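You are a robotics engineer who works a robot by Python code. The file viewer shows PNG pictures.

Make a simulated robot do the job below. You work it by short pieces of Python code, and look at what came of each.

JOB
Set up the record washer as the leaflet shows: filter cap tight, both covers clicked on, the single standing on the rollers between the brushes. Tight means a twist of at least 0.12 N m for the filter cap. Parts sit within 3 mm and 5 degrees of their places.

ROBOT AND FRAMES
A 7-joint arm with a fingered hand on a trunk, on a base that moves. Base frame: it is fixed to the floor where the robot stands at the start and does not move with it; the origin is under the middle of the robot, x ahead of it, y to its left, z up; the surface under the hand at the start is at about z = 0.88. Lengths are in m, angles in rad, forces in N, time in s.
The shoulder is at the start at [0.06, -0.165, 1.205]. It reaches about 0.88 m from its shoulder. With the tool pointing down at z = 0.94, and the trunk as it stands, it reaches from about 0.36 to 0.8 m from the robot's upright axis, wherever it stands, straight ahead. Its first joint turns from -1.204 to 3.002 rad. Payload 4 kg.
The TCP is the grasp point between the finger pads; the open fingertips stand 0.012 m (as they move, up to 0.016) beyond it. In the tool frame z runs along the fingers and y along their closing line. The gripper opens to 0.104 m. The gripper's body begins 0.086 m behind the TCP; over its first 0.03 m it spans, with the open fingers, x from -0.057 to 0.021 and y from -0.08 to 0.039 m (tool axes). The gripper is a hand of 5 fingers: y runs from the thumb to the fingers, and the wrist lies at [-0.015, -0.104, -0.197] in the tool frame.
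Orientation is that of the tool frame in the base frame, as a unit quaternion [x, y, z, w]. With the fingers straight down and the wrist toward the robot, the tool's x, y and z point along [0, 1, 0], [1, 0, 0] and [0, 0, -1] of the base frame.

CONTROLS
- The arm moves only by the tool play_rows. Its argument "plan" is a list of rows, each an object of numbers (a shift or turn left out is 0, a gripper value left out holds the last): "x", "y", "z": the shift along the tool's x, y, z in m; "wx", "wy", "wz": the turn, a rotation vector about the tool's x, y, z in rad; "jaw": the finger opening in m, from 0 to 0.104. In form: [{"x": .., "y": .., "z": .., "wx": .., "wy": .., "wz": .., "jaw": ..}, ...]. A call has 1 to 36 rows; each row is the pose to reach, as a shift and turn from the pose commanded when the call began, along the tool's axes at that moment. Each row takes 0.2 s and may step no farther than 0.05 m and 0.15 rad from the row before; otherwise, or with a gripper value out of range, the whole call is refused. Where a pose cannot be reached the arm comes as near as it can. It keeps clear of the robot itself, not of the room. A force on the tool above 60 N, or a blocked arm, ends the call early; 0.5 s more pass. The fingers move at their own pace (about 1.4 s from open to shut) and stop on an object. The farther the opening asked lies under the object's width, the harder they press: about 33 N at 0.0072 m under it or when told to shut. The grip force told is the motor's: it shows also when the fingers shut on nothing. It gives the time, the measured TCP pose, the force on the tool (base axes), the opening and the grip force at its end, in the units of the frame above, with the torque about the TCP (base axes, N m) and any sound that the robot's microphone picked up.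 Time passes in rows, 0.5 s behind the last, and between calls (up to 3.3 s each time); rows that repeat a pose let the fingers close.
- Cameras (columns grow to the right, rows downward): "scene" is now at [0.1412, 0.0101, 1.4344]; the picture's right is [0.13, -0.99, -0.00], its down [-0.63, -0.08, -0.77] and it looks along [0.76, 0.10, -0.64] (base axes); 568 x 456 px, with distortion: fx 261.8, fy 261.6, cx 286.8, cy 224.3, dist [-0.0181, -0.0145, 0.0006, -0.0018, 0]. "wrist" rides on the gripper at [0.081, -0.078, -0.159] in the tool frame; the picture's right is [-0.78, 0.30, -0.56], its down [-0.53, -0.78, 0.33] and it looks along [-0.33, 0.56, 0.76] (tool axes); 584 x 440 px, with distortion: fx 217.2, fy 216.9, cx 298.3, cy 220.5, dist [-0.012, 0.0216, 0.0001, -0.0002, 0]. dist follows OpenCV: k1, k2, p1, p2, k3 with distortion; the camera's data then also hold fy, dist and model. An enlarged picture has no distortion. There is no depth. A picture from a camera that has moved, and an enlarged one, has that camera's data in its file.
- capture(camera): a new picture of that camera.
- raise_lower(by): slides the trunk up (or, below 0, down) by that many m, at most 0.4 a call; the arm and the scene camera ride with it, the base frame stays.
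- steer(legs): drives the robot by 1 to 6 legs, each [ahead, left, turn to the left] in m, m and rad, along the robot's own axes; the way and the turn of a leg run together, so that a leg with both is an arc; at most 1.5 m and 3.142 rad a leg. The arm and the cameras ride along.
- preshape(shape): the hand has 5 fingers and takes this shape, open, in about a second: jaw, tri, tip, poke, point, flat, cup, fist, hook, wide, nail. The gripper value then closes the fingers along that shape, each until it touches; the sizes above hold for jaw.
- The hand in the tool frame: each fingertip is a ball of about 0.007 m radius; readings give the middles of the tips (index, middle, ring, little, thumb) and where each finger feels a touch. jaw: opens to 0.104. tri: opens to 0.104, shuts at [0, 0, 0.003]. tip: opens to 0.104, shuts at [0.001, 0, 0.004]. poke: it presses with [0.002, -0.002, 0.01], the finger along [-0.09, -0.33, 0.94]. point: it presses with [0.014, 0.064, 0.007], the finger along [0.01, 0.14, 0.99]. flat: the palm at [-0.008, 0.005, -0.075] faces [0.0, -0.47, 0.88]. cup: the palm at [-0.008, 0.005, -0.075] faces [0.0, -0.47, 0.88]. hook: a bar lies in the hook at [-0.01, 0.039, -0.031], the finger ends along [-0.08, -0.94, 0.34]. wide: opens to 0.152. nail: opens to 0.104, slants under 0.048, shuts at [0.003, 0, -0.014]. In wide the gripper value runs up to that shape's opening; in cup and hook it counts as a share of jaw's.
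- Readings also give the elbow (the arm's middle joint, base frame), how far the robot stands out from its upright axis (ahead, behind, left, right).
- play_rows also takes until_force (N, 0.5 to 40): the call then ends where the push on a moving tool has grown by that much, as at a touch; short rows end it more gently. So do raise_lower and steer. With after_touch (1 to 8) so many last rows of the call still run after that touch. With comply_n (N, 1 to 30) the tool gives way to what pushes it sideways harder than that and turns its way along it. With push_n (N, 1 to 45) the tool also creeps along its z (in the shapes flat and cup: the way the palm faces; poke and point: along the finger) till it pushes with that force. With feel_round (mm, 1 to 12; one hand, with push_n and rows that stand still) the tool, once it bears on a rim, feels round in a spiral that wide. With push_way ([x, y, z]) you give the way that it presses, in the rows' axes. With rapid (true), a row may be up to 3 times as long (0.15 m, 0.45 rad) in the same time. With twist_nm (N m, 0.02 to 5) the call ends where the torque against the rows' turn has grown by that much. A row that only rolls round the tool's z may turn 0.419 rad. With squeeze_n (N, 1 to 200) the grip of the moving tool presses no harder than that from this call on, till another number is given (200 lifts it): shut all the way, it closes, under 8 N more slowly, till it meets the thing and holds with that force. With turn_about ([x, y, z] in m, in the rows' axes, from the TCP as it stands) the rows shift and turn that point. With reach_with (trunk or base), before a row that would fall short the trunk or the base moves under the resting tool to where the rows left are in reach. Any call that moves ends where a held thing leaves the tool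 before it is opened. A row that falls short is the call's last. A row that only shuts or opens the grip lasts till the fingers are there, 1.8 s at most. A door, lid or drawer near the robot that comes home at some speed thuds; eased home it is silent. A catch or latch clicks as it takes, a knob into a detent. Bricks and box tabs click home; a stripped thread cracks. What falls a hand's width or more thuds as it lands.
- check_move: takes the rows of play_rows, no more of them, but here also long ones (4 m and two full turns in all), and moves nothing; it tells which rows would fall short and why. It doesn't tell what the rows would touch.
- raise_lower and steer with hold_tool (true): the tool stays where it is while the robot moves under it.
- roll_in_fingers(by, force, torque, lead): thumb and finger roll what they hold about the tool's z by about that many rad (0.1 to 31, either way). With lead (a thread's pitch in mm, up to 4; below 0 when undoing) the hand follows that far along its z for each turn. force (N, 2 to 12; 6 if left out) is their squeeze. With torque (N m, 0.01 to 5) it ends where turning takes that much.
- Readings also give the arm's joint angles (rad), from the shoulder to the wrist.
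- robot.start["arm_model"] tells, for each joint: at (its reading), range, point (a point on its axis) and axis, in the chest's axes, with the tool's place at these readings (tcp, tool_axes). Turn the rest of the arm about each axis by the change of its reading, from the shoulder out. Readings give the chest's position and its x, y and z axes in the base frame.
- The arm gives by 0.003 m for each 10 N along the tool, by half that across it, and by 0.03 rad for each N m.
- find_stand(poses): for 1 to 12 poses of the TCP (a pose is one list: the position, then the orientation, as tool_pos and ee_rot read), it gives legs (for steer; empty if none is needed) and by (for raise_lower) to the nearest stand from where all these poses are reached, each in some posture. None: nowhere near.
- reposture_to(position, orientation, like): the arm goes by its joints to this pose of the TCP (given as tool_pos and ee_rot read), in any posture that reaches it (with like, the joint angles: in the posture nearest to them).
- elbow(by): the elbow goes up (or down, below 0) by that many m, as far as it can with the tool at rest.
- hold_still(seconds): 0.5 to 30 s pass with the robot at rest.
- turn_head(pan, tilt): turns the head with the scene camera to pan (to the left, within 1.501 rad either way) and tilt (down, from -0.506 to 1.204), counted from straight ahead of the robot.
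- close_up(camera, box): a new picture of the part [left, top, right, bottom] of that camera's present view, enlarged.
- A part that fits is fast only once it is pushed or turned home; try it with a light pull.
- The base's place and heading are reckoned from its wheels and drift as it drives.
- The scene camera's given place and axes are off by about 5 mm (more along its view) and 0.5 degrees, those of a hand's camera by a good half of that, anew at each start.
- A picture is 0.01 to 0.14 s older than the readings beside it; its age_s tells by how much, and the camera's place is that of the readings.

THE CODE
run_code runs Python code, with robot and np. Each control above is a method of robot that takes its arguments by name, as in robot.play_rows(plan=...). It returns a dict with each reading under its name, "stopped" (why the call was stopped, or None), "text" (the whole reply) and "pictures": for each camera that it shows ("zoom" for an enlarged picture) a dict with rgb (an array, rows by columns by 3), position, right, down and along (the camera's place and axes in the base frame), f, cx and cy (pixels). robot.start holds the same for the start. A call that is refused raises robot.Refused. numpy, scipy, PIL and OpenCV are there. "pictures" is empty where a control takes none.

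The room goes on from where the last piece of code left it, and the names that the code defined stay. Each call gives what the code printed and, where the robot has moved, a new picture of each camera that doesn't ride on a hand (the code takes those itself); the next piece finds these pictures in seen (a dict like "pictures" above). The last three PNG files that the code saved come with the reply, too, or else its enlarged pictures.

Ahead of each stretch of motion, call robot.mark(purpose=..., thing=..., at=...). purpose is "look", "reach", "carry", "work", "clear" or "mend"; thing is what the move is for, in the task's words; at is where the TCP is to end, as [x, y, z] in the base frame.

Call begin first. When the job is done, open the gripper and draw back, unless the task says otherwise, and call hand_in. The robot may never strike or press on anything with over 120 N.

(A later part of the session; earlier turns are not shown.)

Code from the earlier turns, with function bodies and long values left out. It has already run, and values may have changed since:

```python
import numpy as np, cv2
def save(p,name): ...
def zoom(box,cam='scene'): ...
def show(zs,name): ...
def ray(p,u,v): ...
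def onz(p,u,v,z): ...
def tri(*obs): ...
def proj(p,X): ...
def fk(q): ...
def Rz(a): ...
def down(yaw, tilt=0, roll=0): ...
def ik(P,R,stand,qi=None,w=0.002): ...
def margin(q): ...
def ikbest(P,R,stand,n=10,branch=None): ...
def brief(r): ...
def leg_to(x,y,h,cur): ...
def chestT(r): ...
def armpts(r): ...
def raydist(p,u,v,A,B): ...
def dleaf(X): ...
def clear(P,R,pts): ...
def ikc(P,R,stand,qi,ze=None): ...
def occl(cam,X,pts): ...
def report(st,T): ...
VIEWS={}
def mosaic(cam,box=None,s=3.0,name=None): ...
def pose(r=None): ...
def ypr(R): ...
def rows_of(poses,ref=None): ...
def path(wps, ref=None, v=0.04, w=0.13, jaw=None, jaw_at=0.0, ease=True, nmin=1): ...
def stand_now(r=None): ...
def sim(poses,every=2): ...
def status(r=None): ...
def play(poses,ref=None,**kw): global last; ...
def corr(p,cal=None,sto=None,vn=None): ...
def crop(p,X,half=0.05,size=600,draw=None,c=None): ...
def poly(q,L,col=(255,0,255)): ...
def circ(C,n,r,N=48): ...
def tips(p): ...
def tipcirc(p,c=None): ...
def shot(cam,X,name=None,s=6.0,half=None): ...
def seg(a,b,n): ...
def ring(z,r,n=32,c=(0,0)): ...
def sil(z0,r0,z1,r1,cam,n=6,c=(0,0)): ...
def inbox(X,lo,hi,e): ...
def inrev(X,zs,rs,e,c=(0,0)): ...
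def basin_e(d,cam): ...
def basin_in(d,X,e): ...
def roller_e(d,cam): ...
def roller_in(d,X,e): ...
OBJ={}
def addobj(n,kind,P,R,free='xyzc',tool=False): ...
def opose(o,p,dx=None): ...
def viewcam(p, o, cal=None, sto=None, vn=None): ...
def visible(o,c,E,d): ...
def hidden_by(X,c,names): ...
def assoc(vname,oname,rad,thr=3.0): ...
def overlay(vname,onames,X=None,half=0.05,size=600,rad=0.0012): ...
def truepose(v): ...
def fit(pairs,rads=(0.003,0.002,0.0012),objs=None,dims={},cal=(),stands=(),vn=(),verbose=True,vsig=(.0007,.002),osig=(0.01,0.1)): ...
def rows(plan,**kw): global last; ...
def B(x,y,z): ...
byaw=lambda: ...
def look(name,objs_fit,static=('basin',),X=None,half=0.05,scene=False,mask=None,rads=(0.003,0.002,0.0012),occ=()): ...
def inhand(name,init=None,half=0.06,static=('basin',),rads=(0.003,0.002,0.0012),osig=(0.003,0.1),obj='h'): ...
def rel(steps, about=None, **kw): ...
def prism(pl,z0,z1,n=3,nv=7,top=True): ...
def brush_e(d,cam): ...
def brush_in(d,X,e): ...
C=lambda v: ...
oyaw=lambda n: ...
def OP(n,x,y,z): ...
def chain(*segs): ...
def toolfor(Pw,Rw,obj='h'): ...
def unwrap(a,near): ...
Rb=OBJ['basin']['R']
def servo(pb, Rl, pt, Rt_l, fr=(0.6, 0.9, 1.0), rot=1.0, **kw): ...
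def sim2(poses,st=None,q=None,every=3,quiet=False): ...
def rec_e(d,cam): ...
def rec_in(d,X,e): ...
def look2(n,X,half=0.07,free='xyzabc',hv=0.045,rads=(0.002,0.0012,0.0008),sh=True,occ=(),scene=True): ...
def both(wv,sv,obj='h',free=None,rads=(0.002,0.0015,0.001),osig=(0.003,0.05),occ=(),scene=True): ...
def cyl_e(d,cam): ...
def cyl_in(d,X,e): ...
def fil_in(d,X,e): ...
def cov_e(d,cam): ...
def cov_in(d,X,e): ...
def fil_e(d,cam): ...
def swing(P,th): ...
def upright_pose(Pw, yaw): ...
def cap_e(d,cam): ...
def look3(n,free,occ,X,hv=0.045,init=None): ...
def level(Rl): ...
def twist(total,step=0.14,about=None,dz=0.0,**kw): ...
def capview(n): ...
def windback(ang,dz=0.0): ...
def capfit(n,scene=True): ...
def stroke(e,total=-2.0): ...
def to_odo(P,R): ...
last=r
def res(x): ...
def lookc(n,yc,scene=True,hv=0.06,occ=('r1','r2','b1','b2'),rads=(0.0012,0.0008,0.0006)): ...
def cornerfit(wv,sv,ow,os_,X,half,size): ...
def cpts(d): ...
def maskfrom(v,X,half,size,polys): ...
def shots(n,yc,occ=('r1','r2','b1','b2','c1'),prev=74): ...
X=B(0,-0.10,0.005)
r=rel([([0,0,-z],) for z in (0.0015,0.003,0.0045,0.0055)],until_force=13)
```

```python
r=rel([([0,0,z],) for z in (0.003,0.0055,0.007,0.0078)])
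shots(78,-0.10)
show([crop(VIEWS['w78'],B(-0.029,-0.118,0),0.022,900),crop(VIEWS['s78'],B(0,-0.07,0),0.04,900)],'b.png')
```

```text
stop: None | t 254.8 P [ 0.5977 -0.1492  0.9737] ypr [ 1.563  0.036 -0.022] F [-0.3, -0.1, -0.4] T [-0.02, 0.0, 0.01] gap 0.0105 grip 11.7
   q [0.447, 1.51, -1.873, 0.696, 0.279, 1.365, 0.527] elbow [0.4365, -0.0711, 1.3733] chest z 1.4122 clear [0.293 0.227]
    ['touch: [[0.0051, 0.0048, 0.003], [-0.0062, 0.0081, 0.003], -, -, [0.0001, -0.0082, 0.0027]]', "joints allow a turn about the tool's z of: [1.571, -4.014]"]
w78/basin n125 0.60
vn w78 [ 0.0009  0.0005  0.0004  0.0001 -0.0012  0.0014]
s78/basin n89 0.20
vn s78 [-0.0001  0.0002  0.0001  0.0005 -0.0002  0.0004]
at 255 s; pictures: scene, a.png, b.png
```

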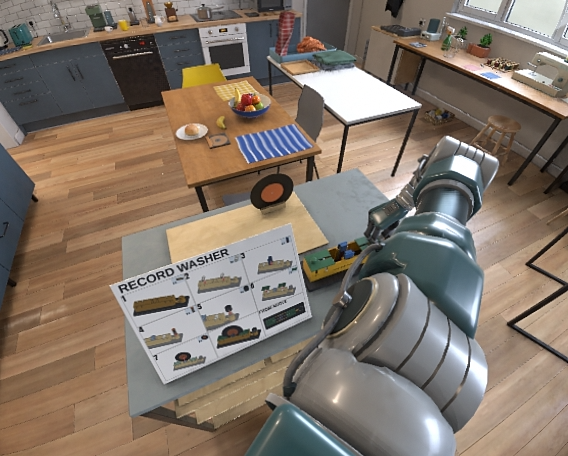

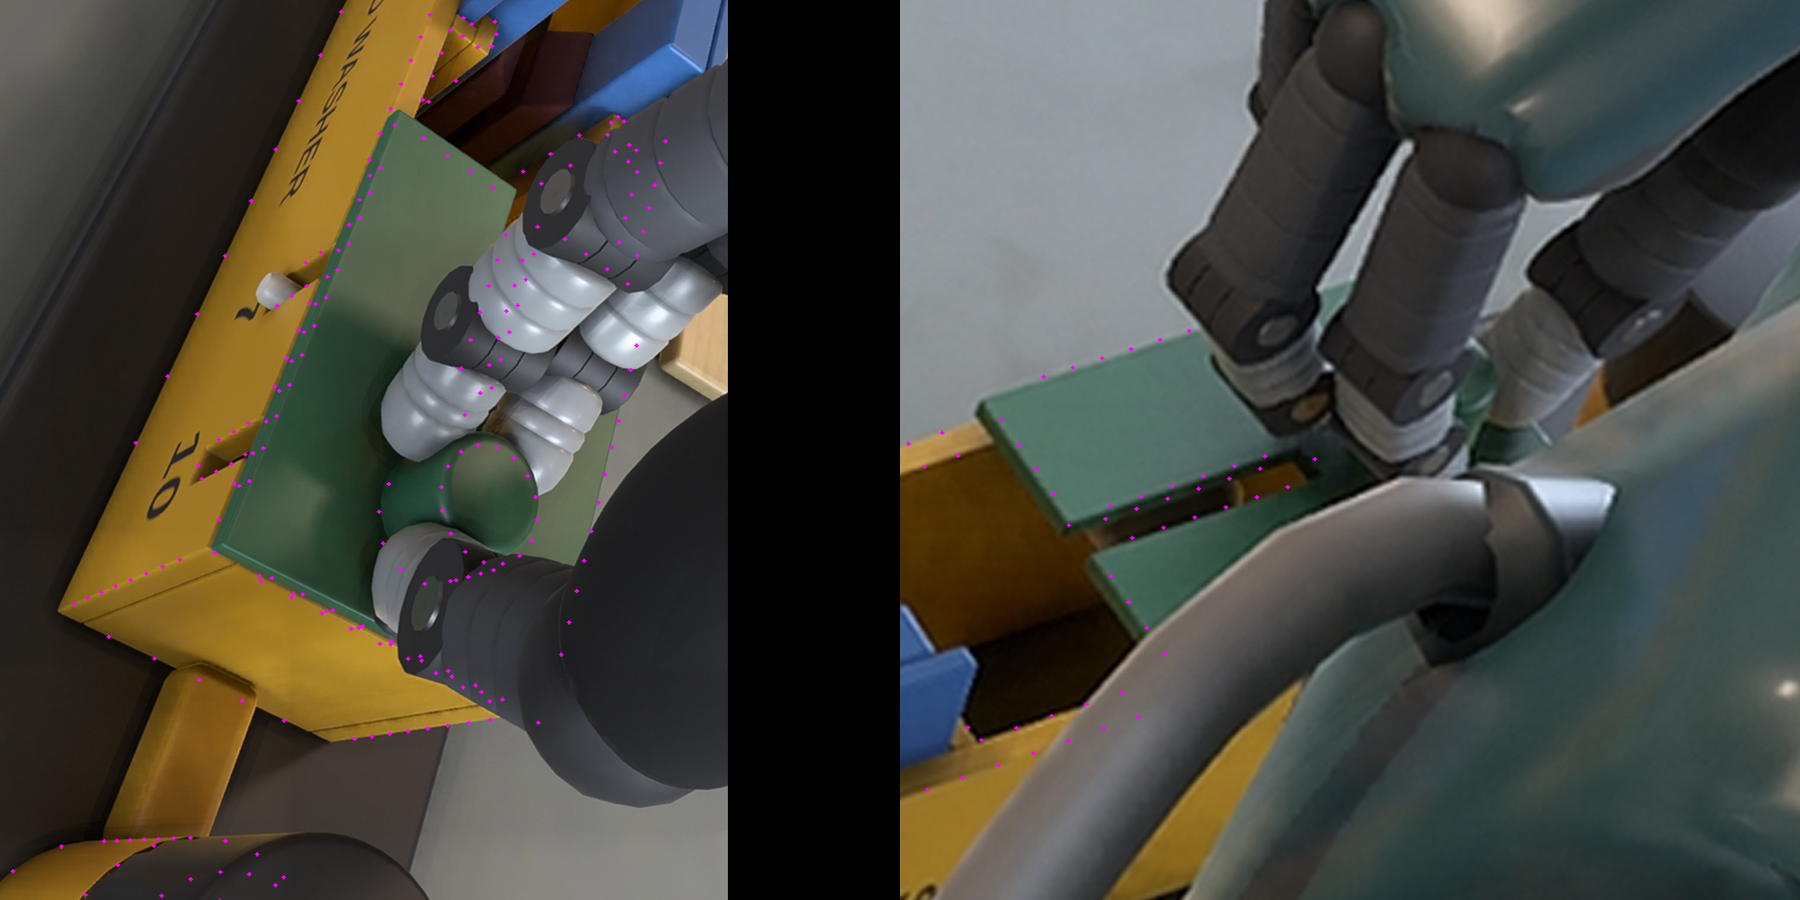

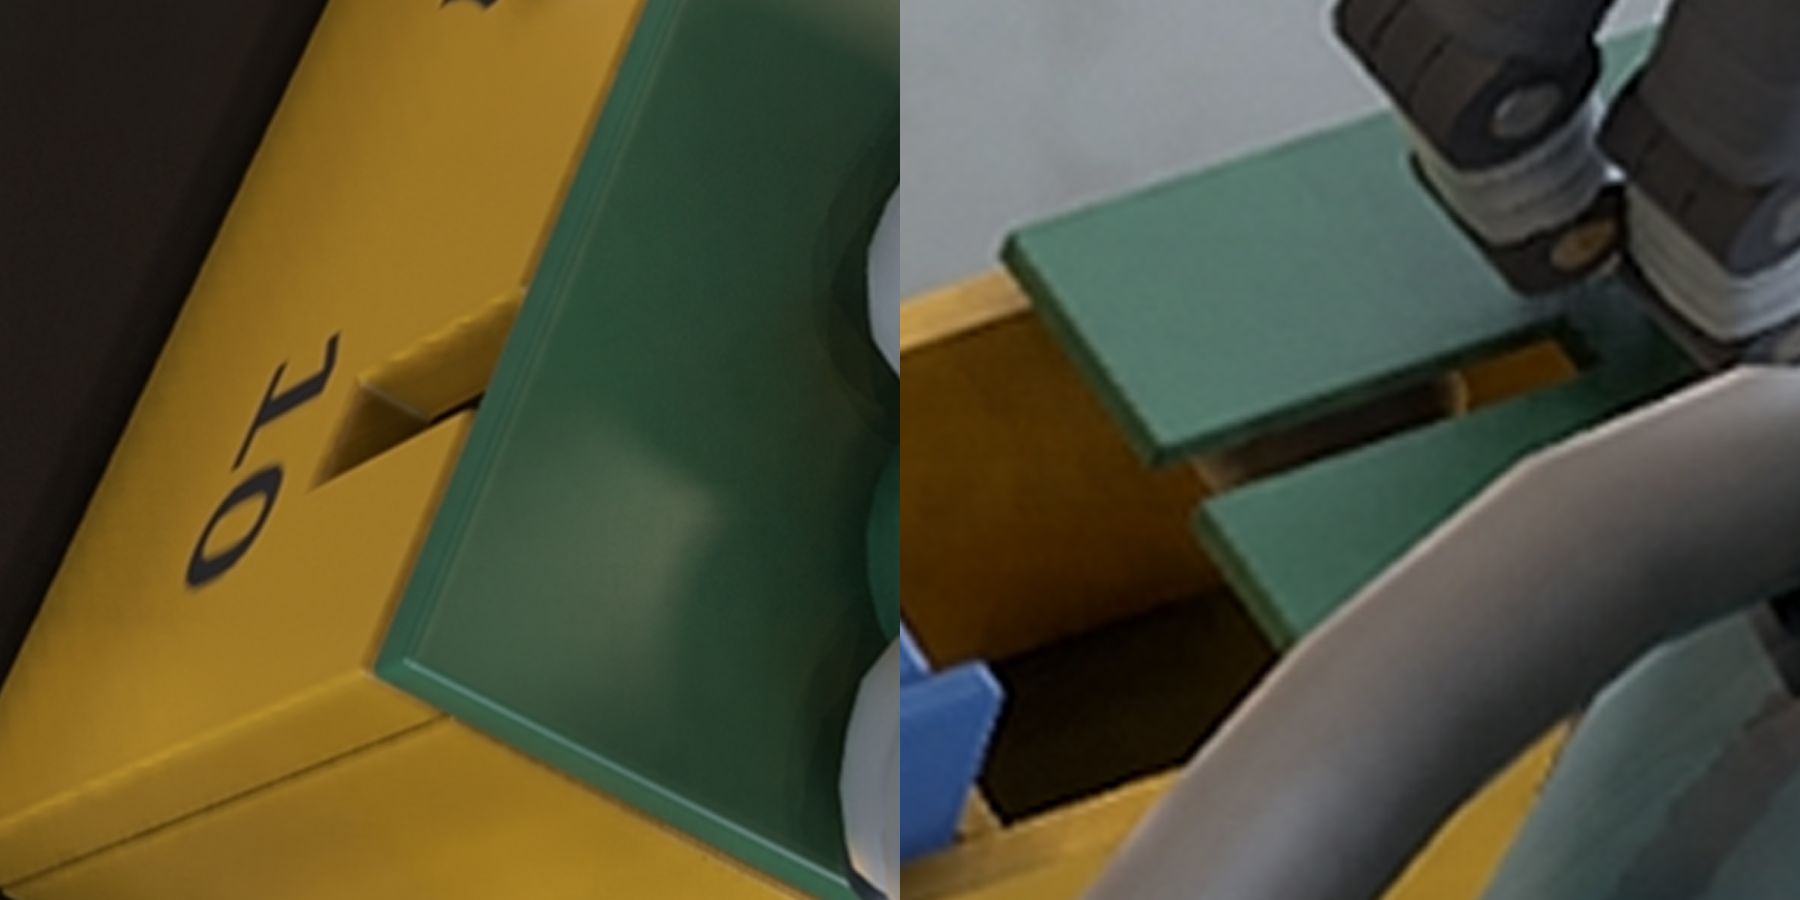

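```python
robot.mark(purpose='work',thing='right cover',at=[float(v) for v in B(0,-0.1112,0.025)])
r=rel([([0,0,z],) for z in (0.003,0.006,0.0085)])
shots(79,-0.10)
show([crop(VIEWS['w79'],X,0.07,900),crop(VIEWS['s79'],X,0.07,900)],'b.png')
```

```text
stop: None | t 255.8 P [ 0.5985 -0.1482  0.9841] ypr [ 1.563  0.036 -0.022] F [0.0, -0.9, -0.2] T [-0.01, 0.02, 0.04] gap 0.0105 grip 12.3
   q [0.464, 1.539, -1.859, 0.731, 0.246, 1.356, 0.541] elbow [0.432, -0.0714, 1.3828] chest z 1.4123 clear [0.3   0.225]
    ['touch: [[0.0045, 0.0057, 0.0024], [-0.006, 0.0078, 0.0037], -, -, [0.0006, -0.0074, 0.0034]]', "joints allow a turn about the tool's z of: [1.571, -4.014]"]
w79/basin n152 0.75
vn w79 [-0.0003  0.0015 -0.0007  0.0003 -0.0009  0.0029]
s79/basin n90 0.21
vn s79 [-0.0001  0.0002  0.0001  0.0004 -0.0001  0.0006]
at 256 s; pictures: scene, a.png, b.png
```

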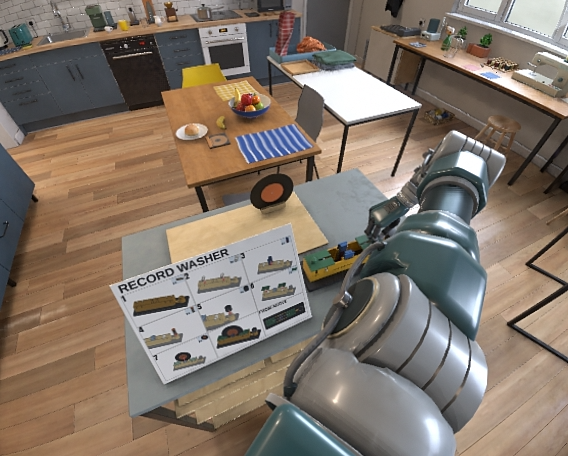

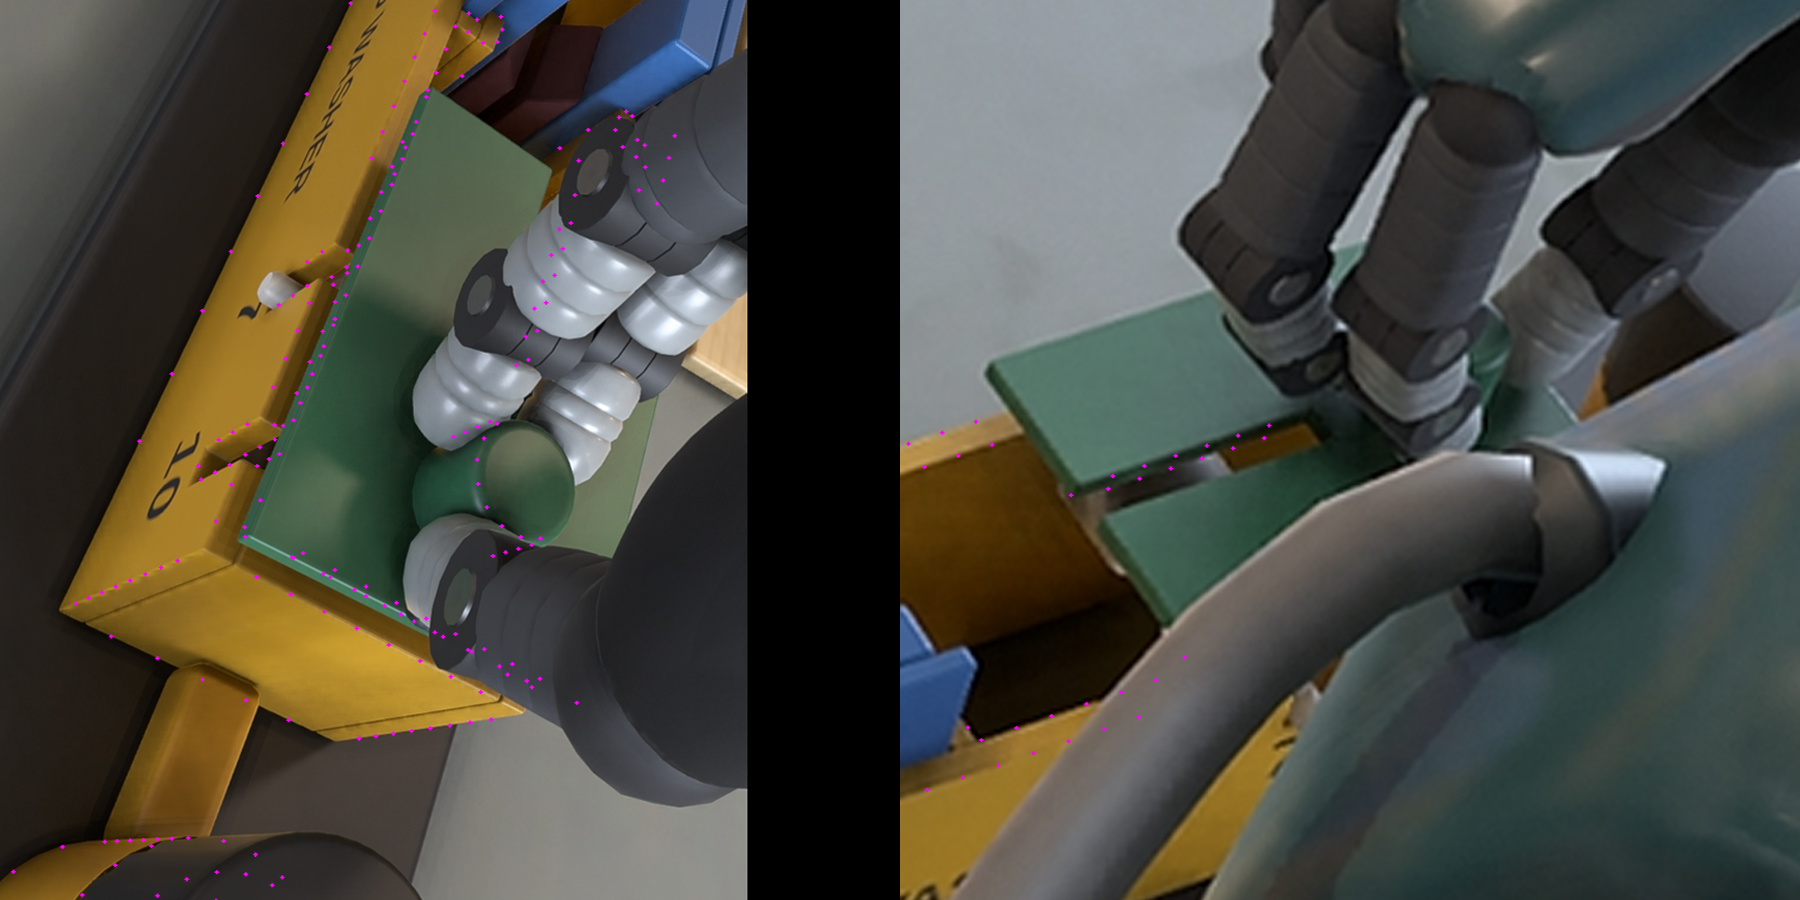

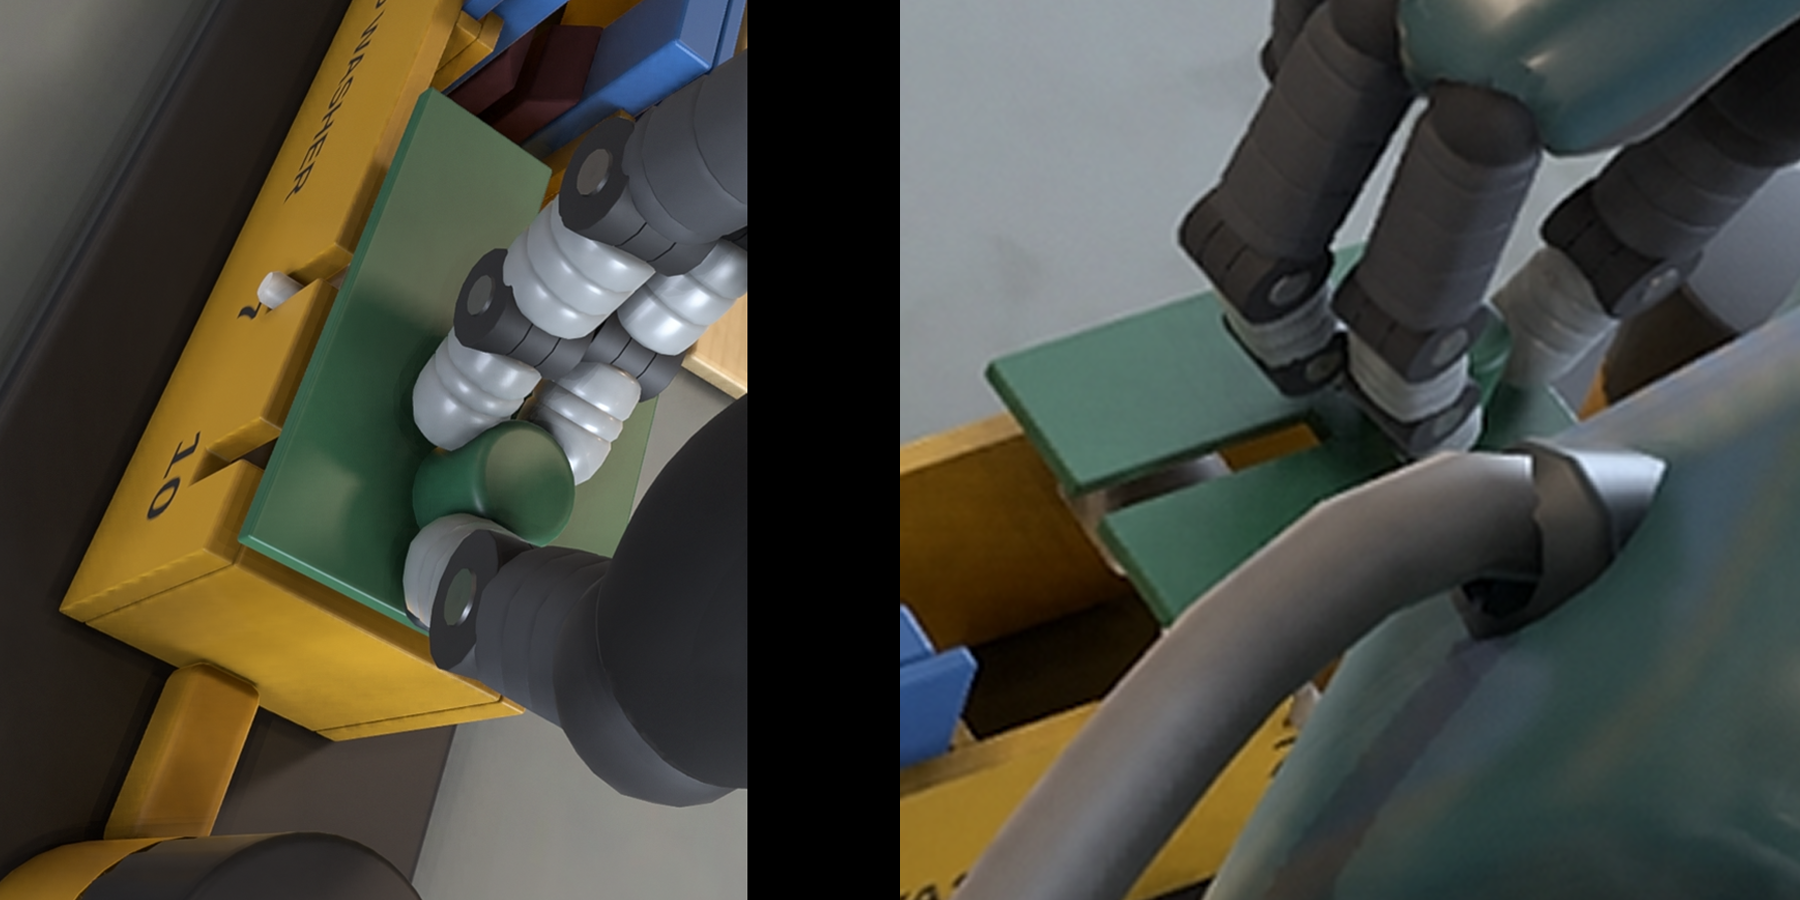

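```python
maskfrom('w79',X,0.07,900,[[(408,395),(452,295),(555,175),(580,120),(760,55),(900,50),(900,815),(600,785),(400,585),(405,525),(480,510),(600,555),(640,485),(760,385),(665,400),(605,465),(575,465),(515,410),(440,455)],[(0,900),(60,840),(280,830),(450,900)]])
Pt,Rt=truepose('w79');addobj('tmp','cov',B(0,-0.13,0.015),Rb,free='xyzabc')
cornerfit('w79','s79',dict(fo=(251,536),fob=(239,540),fi=(432,88),fib=(421,92),sf=(551,170),k=(529,482)),dict(ni=(88,364),nib=(89,378),sn=(175,486),snb=(176,500),sf=(200,518),fi=(270,624)),X,0.07,900)
pb,Rl=both('w79','s79',free='xyzabc',rads=(0.001,0.0008,0.0006),occ=('r1','r2','b1','b2','c1'),osig=(0.0007,0.015))
show([overlay('w79',['basin','tmp'],X,0.07,900),overlay('s79',['basin','tmp'],X,0.07,900)],'a.png')
```

```text
[ 0.1 -0.7  0.7 -0.8  0.  -0.7  0.2  1.2  0.5  0.7 -0.4  1.2  0.1  0.  -2.6 -0.5  1.5  0.3 -1.3 -0.2  0.4 -0.  12.5 11.3]
basin frame [ 0.0006 -0.1298  0.0139] [ 0.9999  0.014  -0.0084] [ 0.0088 -0.0253  0.9996] tool [-0.003  -0.0198  0.0121]
w79/tmp n56 0.80; w79/basin n110 0.52; s79/tmp n48 0.32; s79/basin n90 0.21
tmp P [ 0.5988 -0.1701  0.9706] x [1.    0.026 0.003] z [-0.003 -0.031  1.   ] sd [0.0003 0.0002 0.0004 0.0063 0.0076 0.0048]
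vn w79 [-0.0003  0.0016 -0.0006  0.0001 -0.0007  0.0032]
vn s79 [-0.0001  0.0002  0.0001  0.0009 -0.0005 -0.0004]
IN BASIN [ 0.0003 -0.1298  0.014 ] x [0.9999 0.0101 0.0034] z [-0.0031 -0.0309  0.9995] | in tool [-0.0027 -0.0198  0.0122]
at 256 s; pictures: a.png
```

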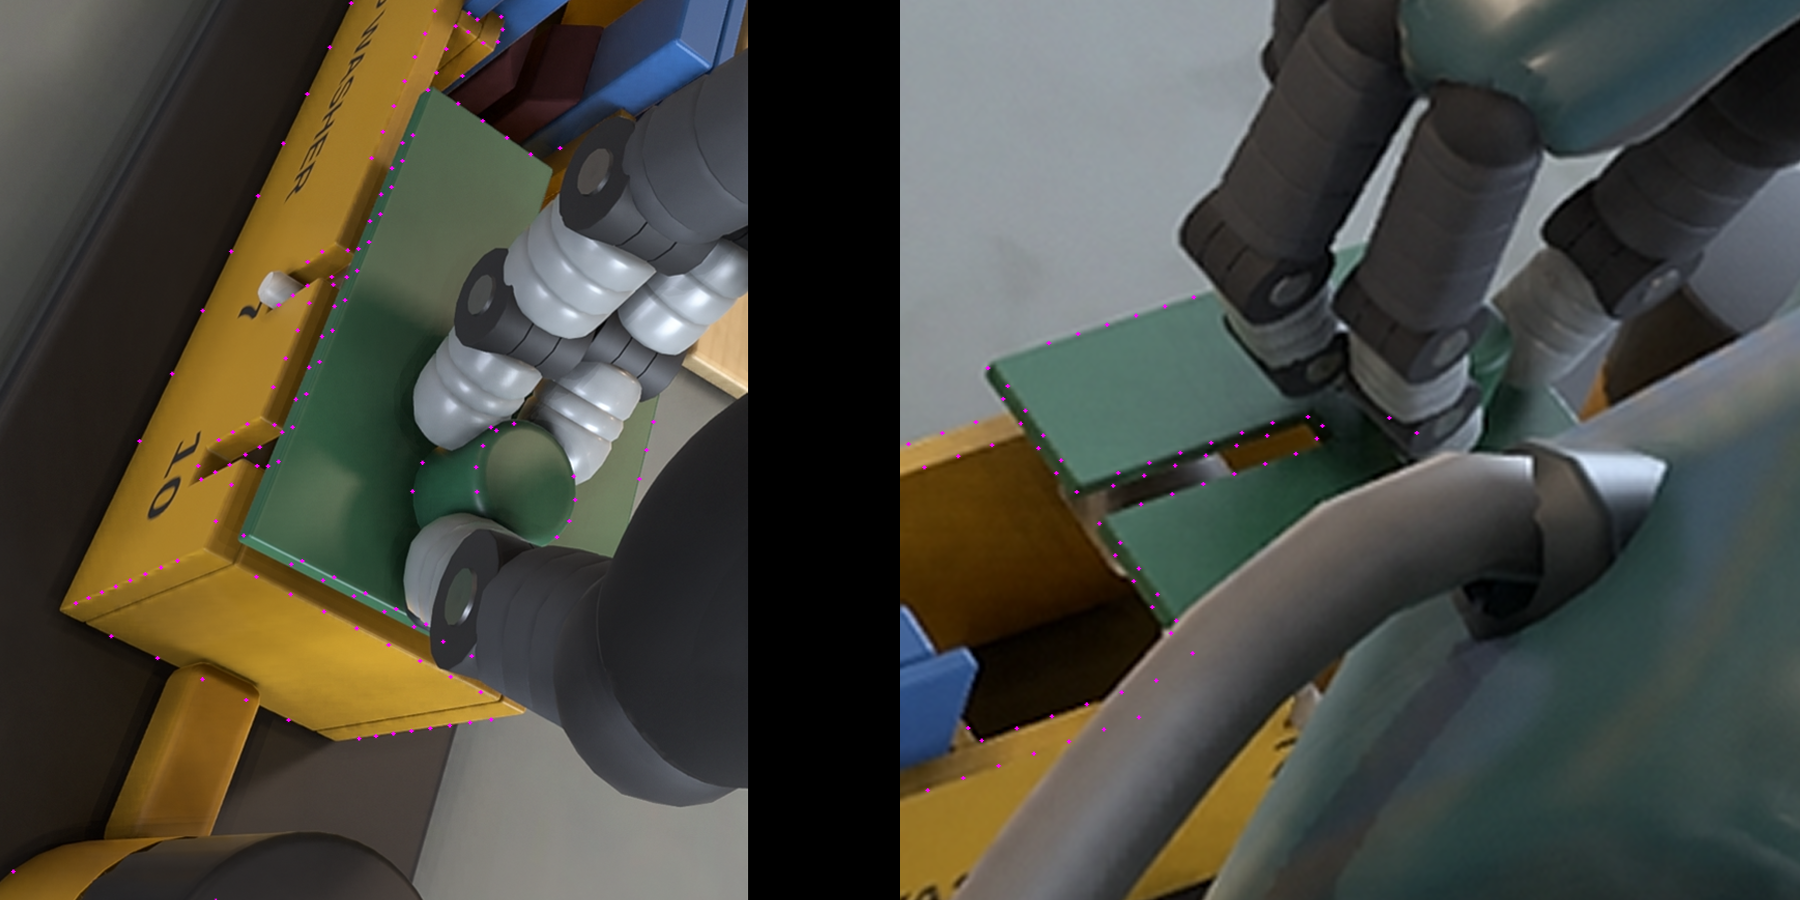

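```python
w_=Rb@np.array([-0.028,0.0,-0.010]);dx=Rb@np.array([-0.0002,0.0001,0])
robot.mark(purpose='work',thing='right cover',at=[float(v) for v in B(0,-0.1112,0.015)])
steps=[(dx+[0,0,-z],w_*f) for z,f in ((0.001,0.6),(0.003,1),(0.005,1),(0.007,1),(0.009,1),(0.011,1),(0.013,1),(0.015,1),(0.017,1),(0.0185,1))]
r=rel(steps,about=OBJ['h']['P'],until_force=17)
print([l for l in r['text'].split('\n') if 'heard' in l])
shots(80,-0.10)
```

```text
stop: stopped in row 10: the force on the tool changed by as much as was asked; the commanded pose now lies on the row's line, as far along as the tool got | t 258.6 P [ 0.5981 -0.1496  0.972 ] ypr [ 1.551  0.006 -0.026] F [0.4, -0.4, 3.5] T [0.02, -0.03, 0.04] gap 0.0114 grip 12.1
   q [0.456, 1.531, -1.855, 0.744, 0.25, 1.306, 0.543] elbow [0.4338, -0.0755, 1.378] chest z 1.4132 clear [0.297 0.225]
    ['touch: [[0.0055, 0.0065, 0.0022], [-0.0059, 0.0088, 0.0036], -, -, [-0.0001, -0.0075, 0.0035]]', "joints allow a turn about the tool's z of: [1.571, -4.014]", 'heard: snap', "stopped in row 10: the force on the tool changed by as much as was asked; the commanded pose now lies on the row's line, as far along as the tool got"]
['heard: snap']
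w80/basin n130 0.64
vn w80 [ 0.0016  0.0024 -0.0001 -0.0001 -0.0007  0.0014]
s80/basin n91 0.23
vn s80 [-0.      0.0002  0.      0.0007 -0.0004  0.    ]
at 259 s; pictures: scene, a.png
```

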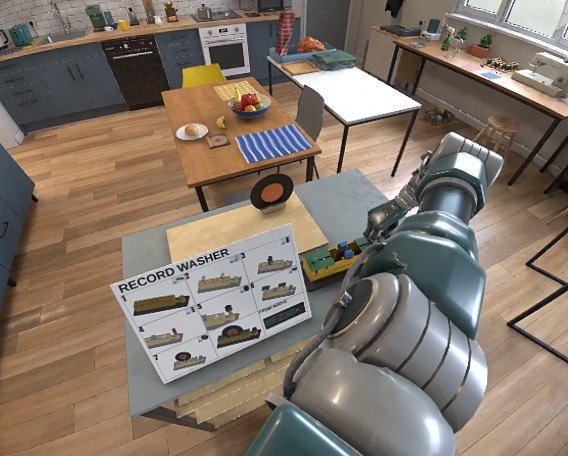

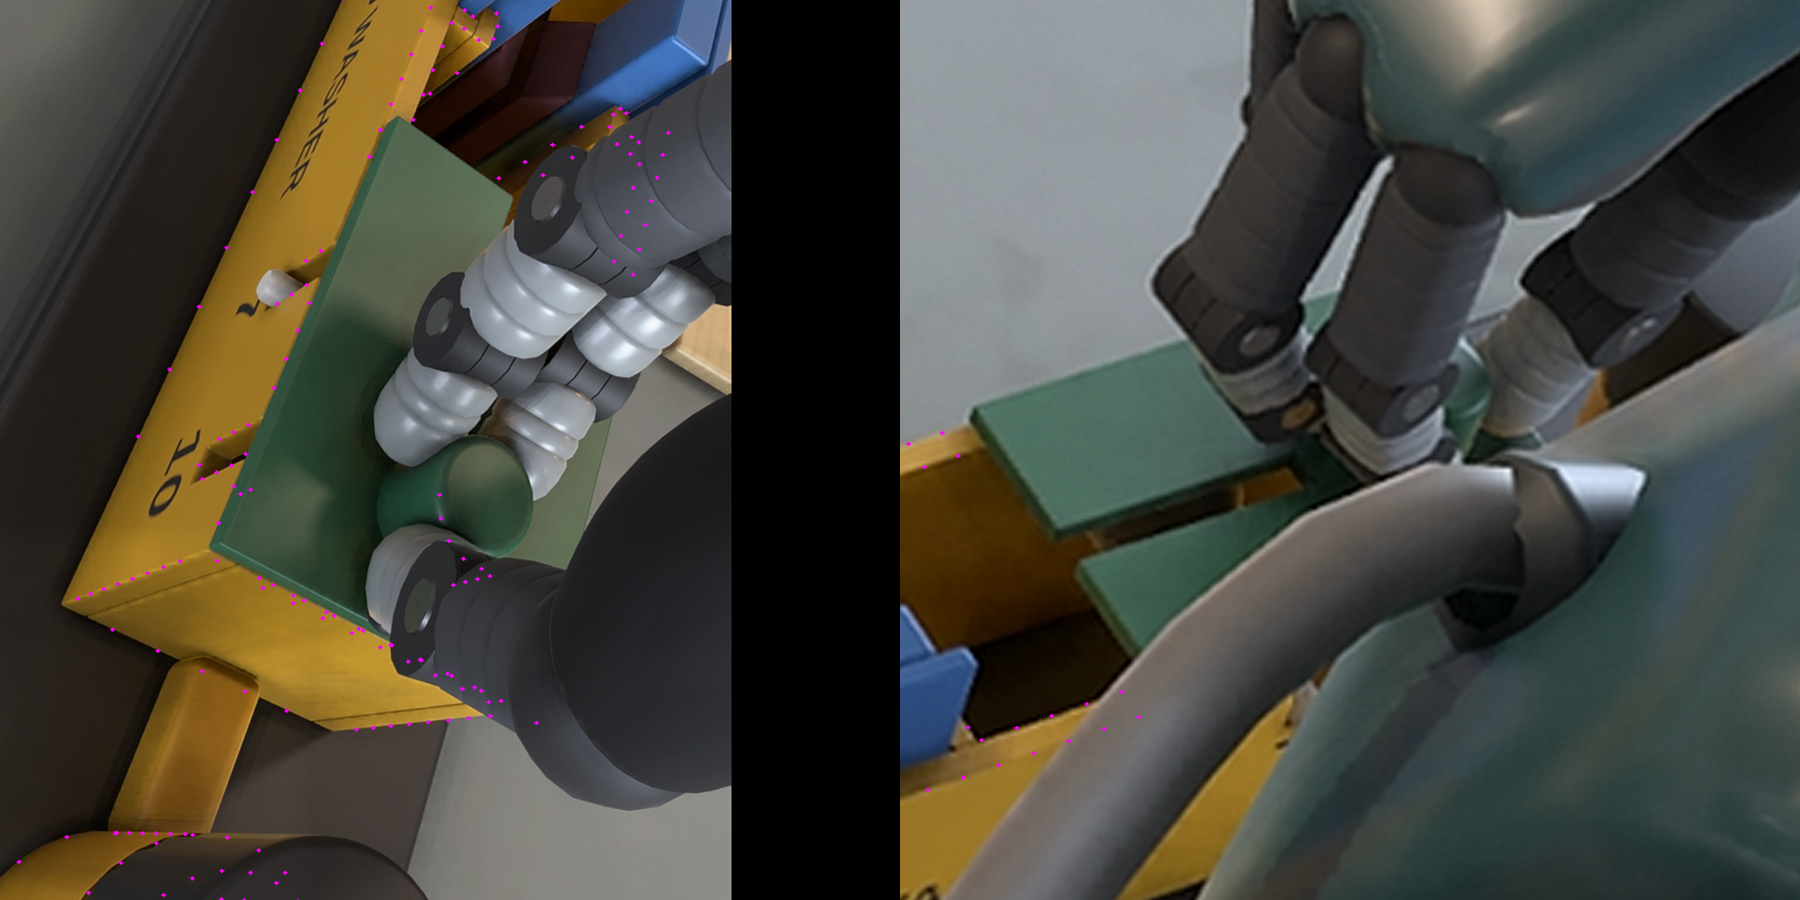

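```python
r=rel([([0,0,z],) for z in (0.002,0.0035,0.0042)])
shots(81,-0.10)
show([crop(VIEWS['w81'],B(-0.029,-0.118,0),0.022,900),crop(VIEWS['s81'],B(0,-0.07,0),0.04,900)],'a.png')
```

```text
stop: None | t 259.4 P [ 0.5979 -0.1489  0.9724] ypr [ 1.551  0.006 -0.026] F [1.4, -1.8, -5.1] T [-0.05, -0.04, 0.0] gap 0.0107 grip 12.6
   q [0.461, 1.546, -1.85, 0.771, 0.237, 1.292, 0.545] elbow [0.433, -0.0779, 1.3832] chest z 1.412 clear [0.3   0.225]
    ['touch: [[0.0049, 0.0066, 0.0035], [-0.0062, 0.0089, 0.004], -, -, [-0.0002, -0.0087, 0.0028]]', "joints allow a turn about the tool's z of: [1.571, -4.014]"]
w81/basin n129 0.66
vn w81 [ 0.0009  0.0016 -0.0005 -0.0003 -0.0012  0.0017]
s81/basin n90 0.21
vn s81 [-0.0001  0.0002  0.0001  0.0004 -0.0001  0.0001]
at 259 s; pictures: scene, a.png
```

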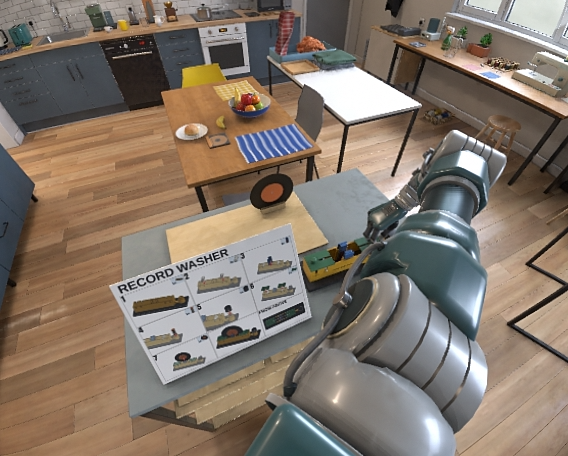

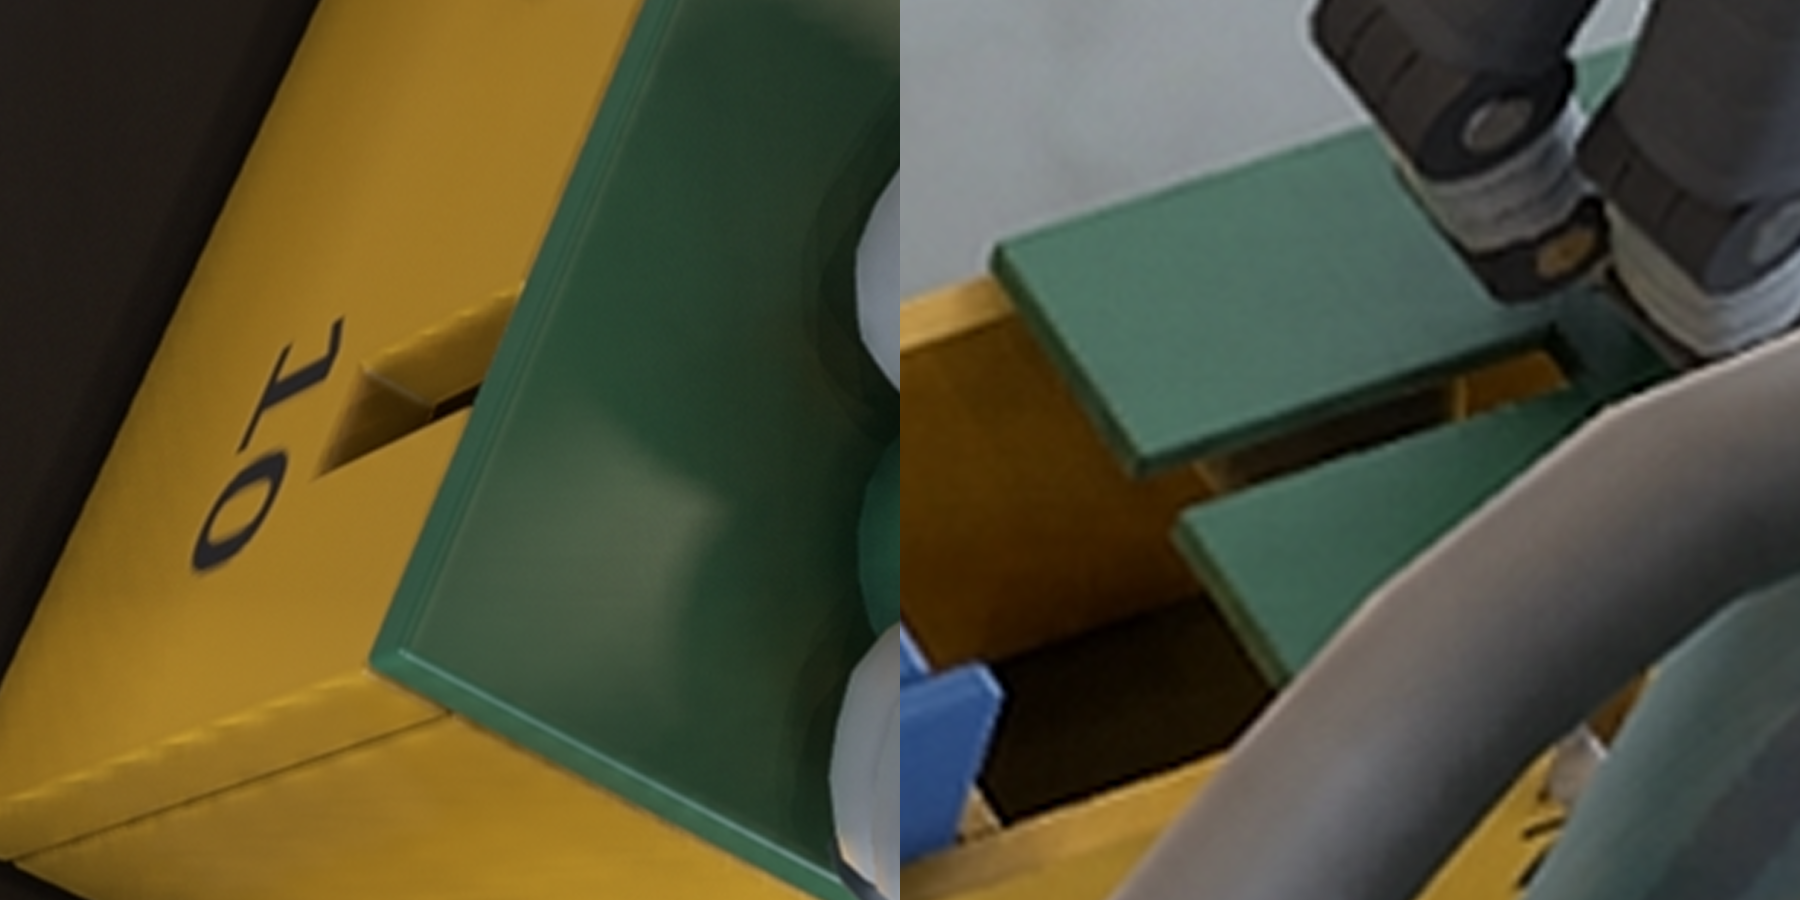

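```python
addobj('c2','cov',B(0,-0.1296,0.0035),Rb,free='xyzc')
rc=OBJ['rec'];print(rc)
Pn,Rn=pose();yr=0.064
Gr=rc['P']+np.array([0,0,0.0873-0.012])
pl=path([(Pn+[0.002,0,0.03],(1.53,0,0)),(np.array([0.66,-0.11,1.06]),(1.2,0,0)),(np.array([0.84,0.03,1.115]),(0.35,0,0)),(Gr+[0,0,0.04],(yr,0,0))],jaw=0.04,jaw_at=0.3)
q=sim2(pl,every=2)
p2=path([(Gr,(yr,0,0))],ref=pl[-1][:2]);q=sim2(p2,q=q,quiet=True)
Tg=B(0,0,0.036+0.0753)
p3=path([(Gr+[0,0,0.06],(yr,0,0)),(np.array([0.85,0.03,1.15]),(yr,0,0)),(np.array([0.70,-0.035,1.165]),(0.03,0,0)),(Tg+[0,0,0.085],(0.016,0,0)),(Tg,(0.016,0,0))],ref=p2[-1][:2]);q=sim2(p3,q=q,every=2)
m=shot('scene',[rc['P']],'s82',half=0.12)
show([overlay('s82',['rec'],rc['P'],0.12,900)],'a.png')
```

```text
{'kind': 'rec', 'P': array([0.9208, 0.096 , 0.9759]), 'R': array([[ 0.0187, -0.0637,  0.9978],
       [-0.    ,  0.998 ,  0.0637],
       [-0.9998, -0.0012,  0.0186]]), 'free': 'xyzbc', 'tool': False}
0 [ 0.599 -0.149  0.991] e0.0000 [ 0.48  1.58 -1.82  0.79  0.17  1.3   0.61] [ 0.43 -0.09  1.39] m0.71 [0.308 0.224]
2 [ 0.633 -0.128  1.044] e0.0000 [ 0.53  1.73 -1.64  0.98  0.04  1.17  0.9 ] [ 0.41 -0.1   1.44] m0.84 [0.335 0.209]
4 [ 0.68  -0.096  1.07 ] e0.0000 [ 0.53  1.78 -1.47  1.1  -0.04  0.97  1.22] [ 0.41 -0.1   1.46] m0.79 [0.318 0.194]
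6 [ 0.729 -0.059  1.092] e0.0000 [ 0.46  1.79 -1.27  1.2  -0.17  0.75  1.59] [ 0.41 -0.1   1.47] m0.77 [0.29  0.196]
8 [ 0.78  -0.018  1.108] e0.0000 [ 0.26  1.77 -0.94  1.26 -0.47  0.55  2.1 ] [ 0.42 -0.09  1.46] m0.80 [0.257 0.161]
10 [0.836 0.027 1.115] e0.0000 [-0.5   1.81 -0.2   1.23 -0.74  0.4   2.67] [ 0.47 -0.05  1.47] m0.33 [0.23  0.156]
12 [0.893 0.073 1.103] e0.0000 [-1.03  2.07  0.06  1.07 -0.53  0.28  2.94] [0.53 0.03 1.48] m0.07 [0.212 0.191]
14 [0.921 0.096 1.091] e0.0148 [-1.1   2.22 -0.05  1.05 -0.27  0.19  2.95] [0.55 0.08 1.49] m0.05 [0.203 0.213]
   worst e,margin,clear [0.015 0.05  0.203 0.152] end q [-1.1   2.22 -0.05  1.05 -0.27  0.19  2.95] elbow [0.55 0.08 1.49]
   worst e,margin,clear [0.039 0.05  0.176 0.193] end q [-1.1   2.19 -0.06  1.14 -0.3   0.06  2.95] elbow [0.54 0.07 1.48]
0 [0.921 0.096 1.071] e0.0266 [-1.1   2.21 -0.05  1.1  -0.28  0.12  2.95] [0.54 0.07 1.49] m0.05 [0.188 0.202]
2 [0.902 0.076 1.133] e0.0000 [-0.96  2.2  -0.14  1.08 -0.29  0.27  2.94] [0.53 0.06 1.51] m0.07 [0.233 0.222]
4 [0.844 0.026 1.151] e0.0000 [-0.59  2.14 -0.44  1.33 -0.34  0.2   2.87] [0.49 0.02 1.55] m0.13 [0.238 0.195]
6 [ 0.777 -0.012  1.161] e0.0000 [-0.22  2.15 -0.78  1.57 -0.36  0.11  2.8 ] [ 0.44 -0.02  1.58] m0.20 [0.243 0.179]
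8 [ 0.704 -0.035  1.165] e0.0000 [ 0.07  2.22 -1.08  1.8  -0.4   0.02  2.75] [ 0.39 -0.04  1.6 ] m0.26 [0.255 0.173]
10 [ 0.626 -0.039  1.161] e0.0000 [ 0.28  2.31 -1.33  2.02 -0.46 -0.09  2.71] [ 0.34 -0.06  1.62] m0.25 [0.269 0.174]
12 [ 0.596 -0.04   1.107] e0.0000 [ 0.34  2.21 -1.47  2.06 -0.52 -0.23  2.67] [ 0.35 -0.08  1.59] m0.33 [0.246 0.155]
14 [ 0.596 -0.04   1.068] e0.0000 [ 0.34  2.1  -1.52  2.01 -0.53 -0.3   2.66] [ 0.37 -0.09  1.56] m0.34 [0.227 0.138]
   worst e,margin,clear [0.027 0.05  0.188 0.138] end q [ 0.34  2.1  -1.52  2.01 -0.53 -0.3   2.66] elbow [ 0.37 -0.09  1.56]
at 259 s; pictures: a.png
```

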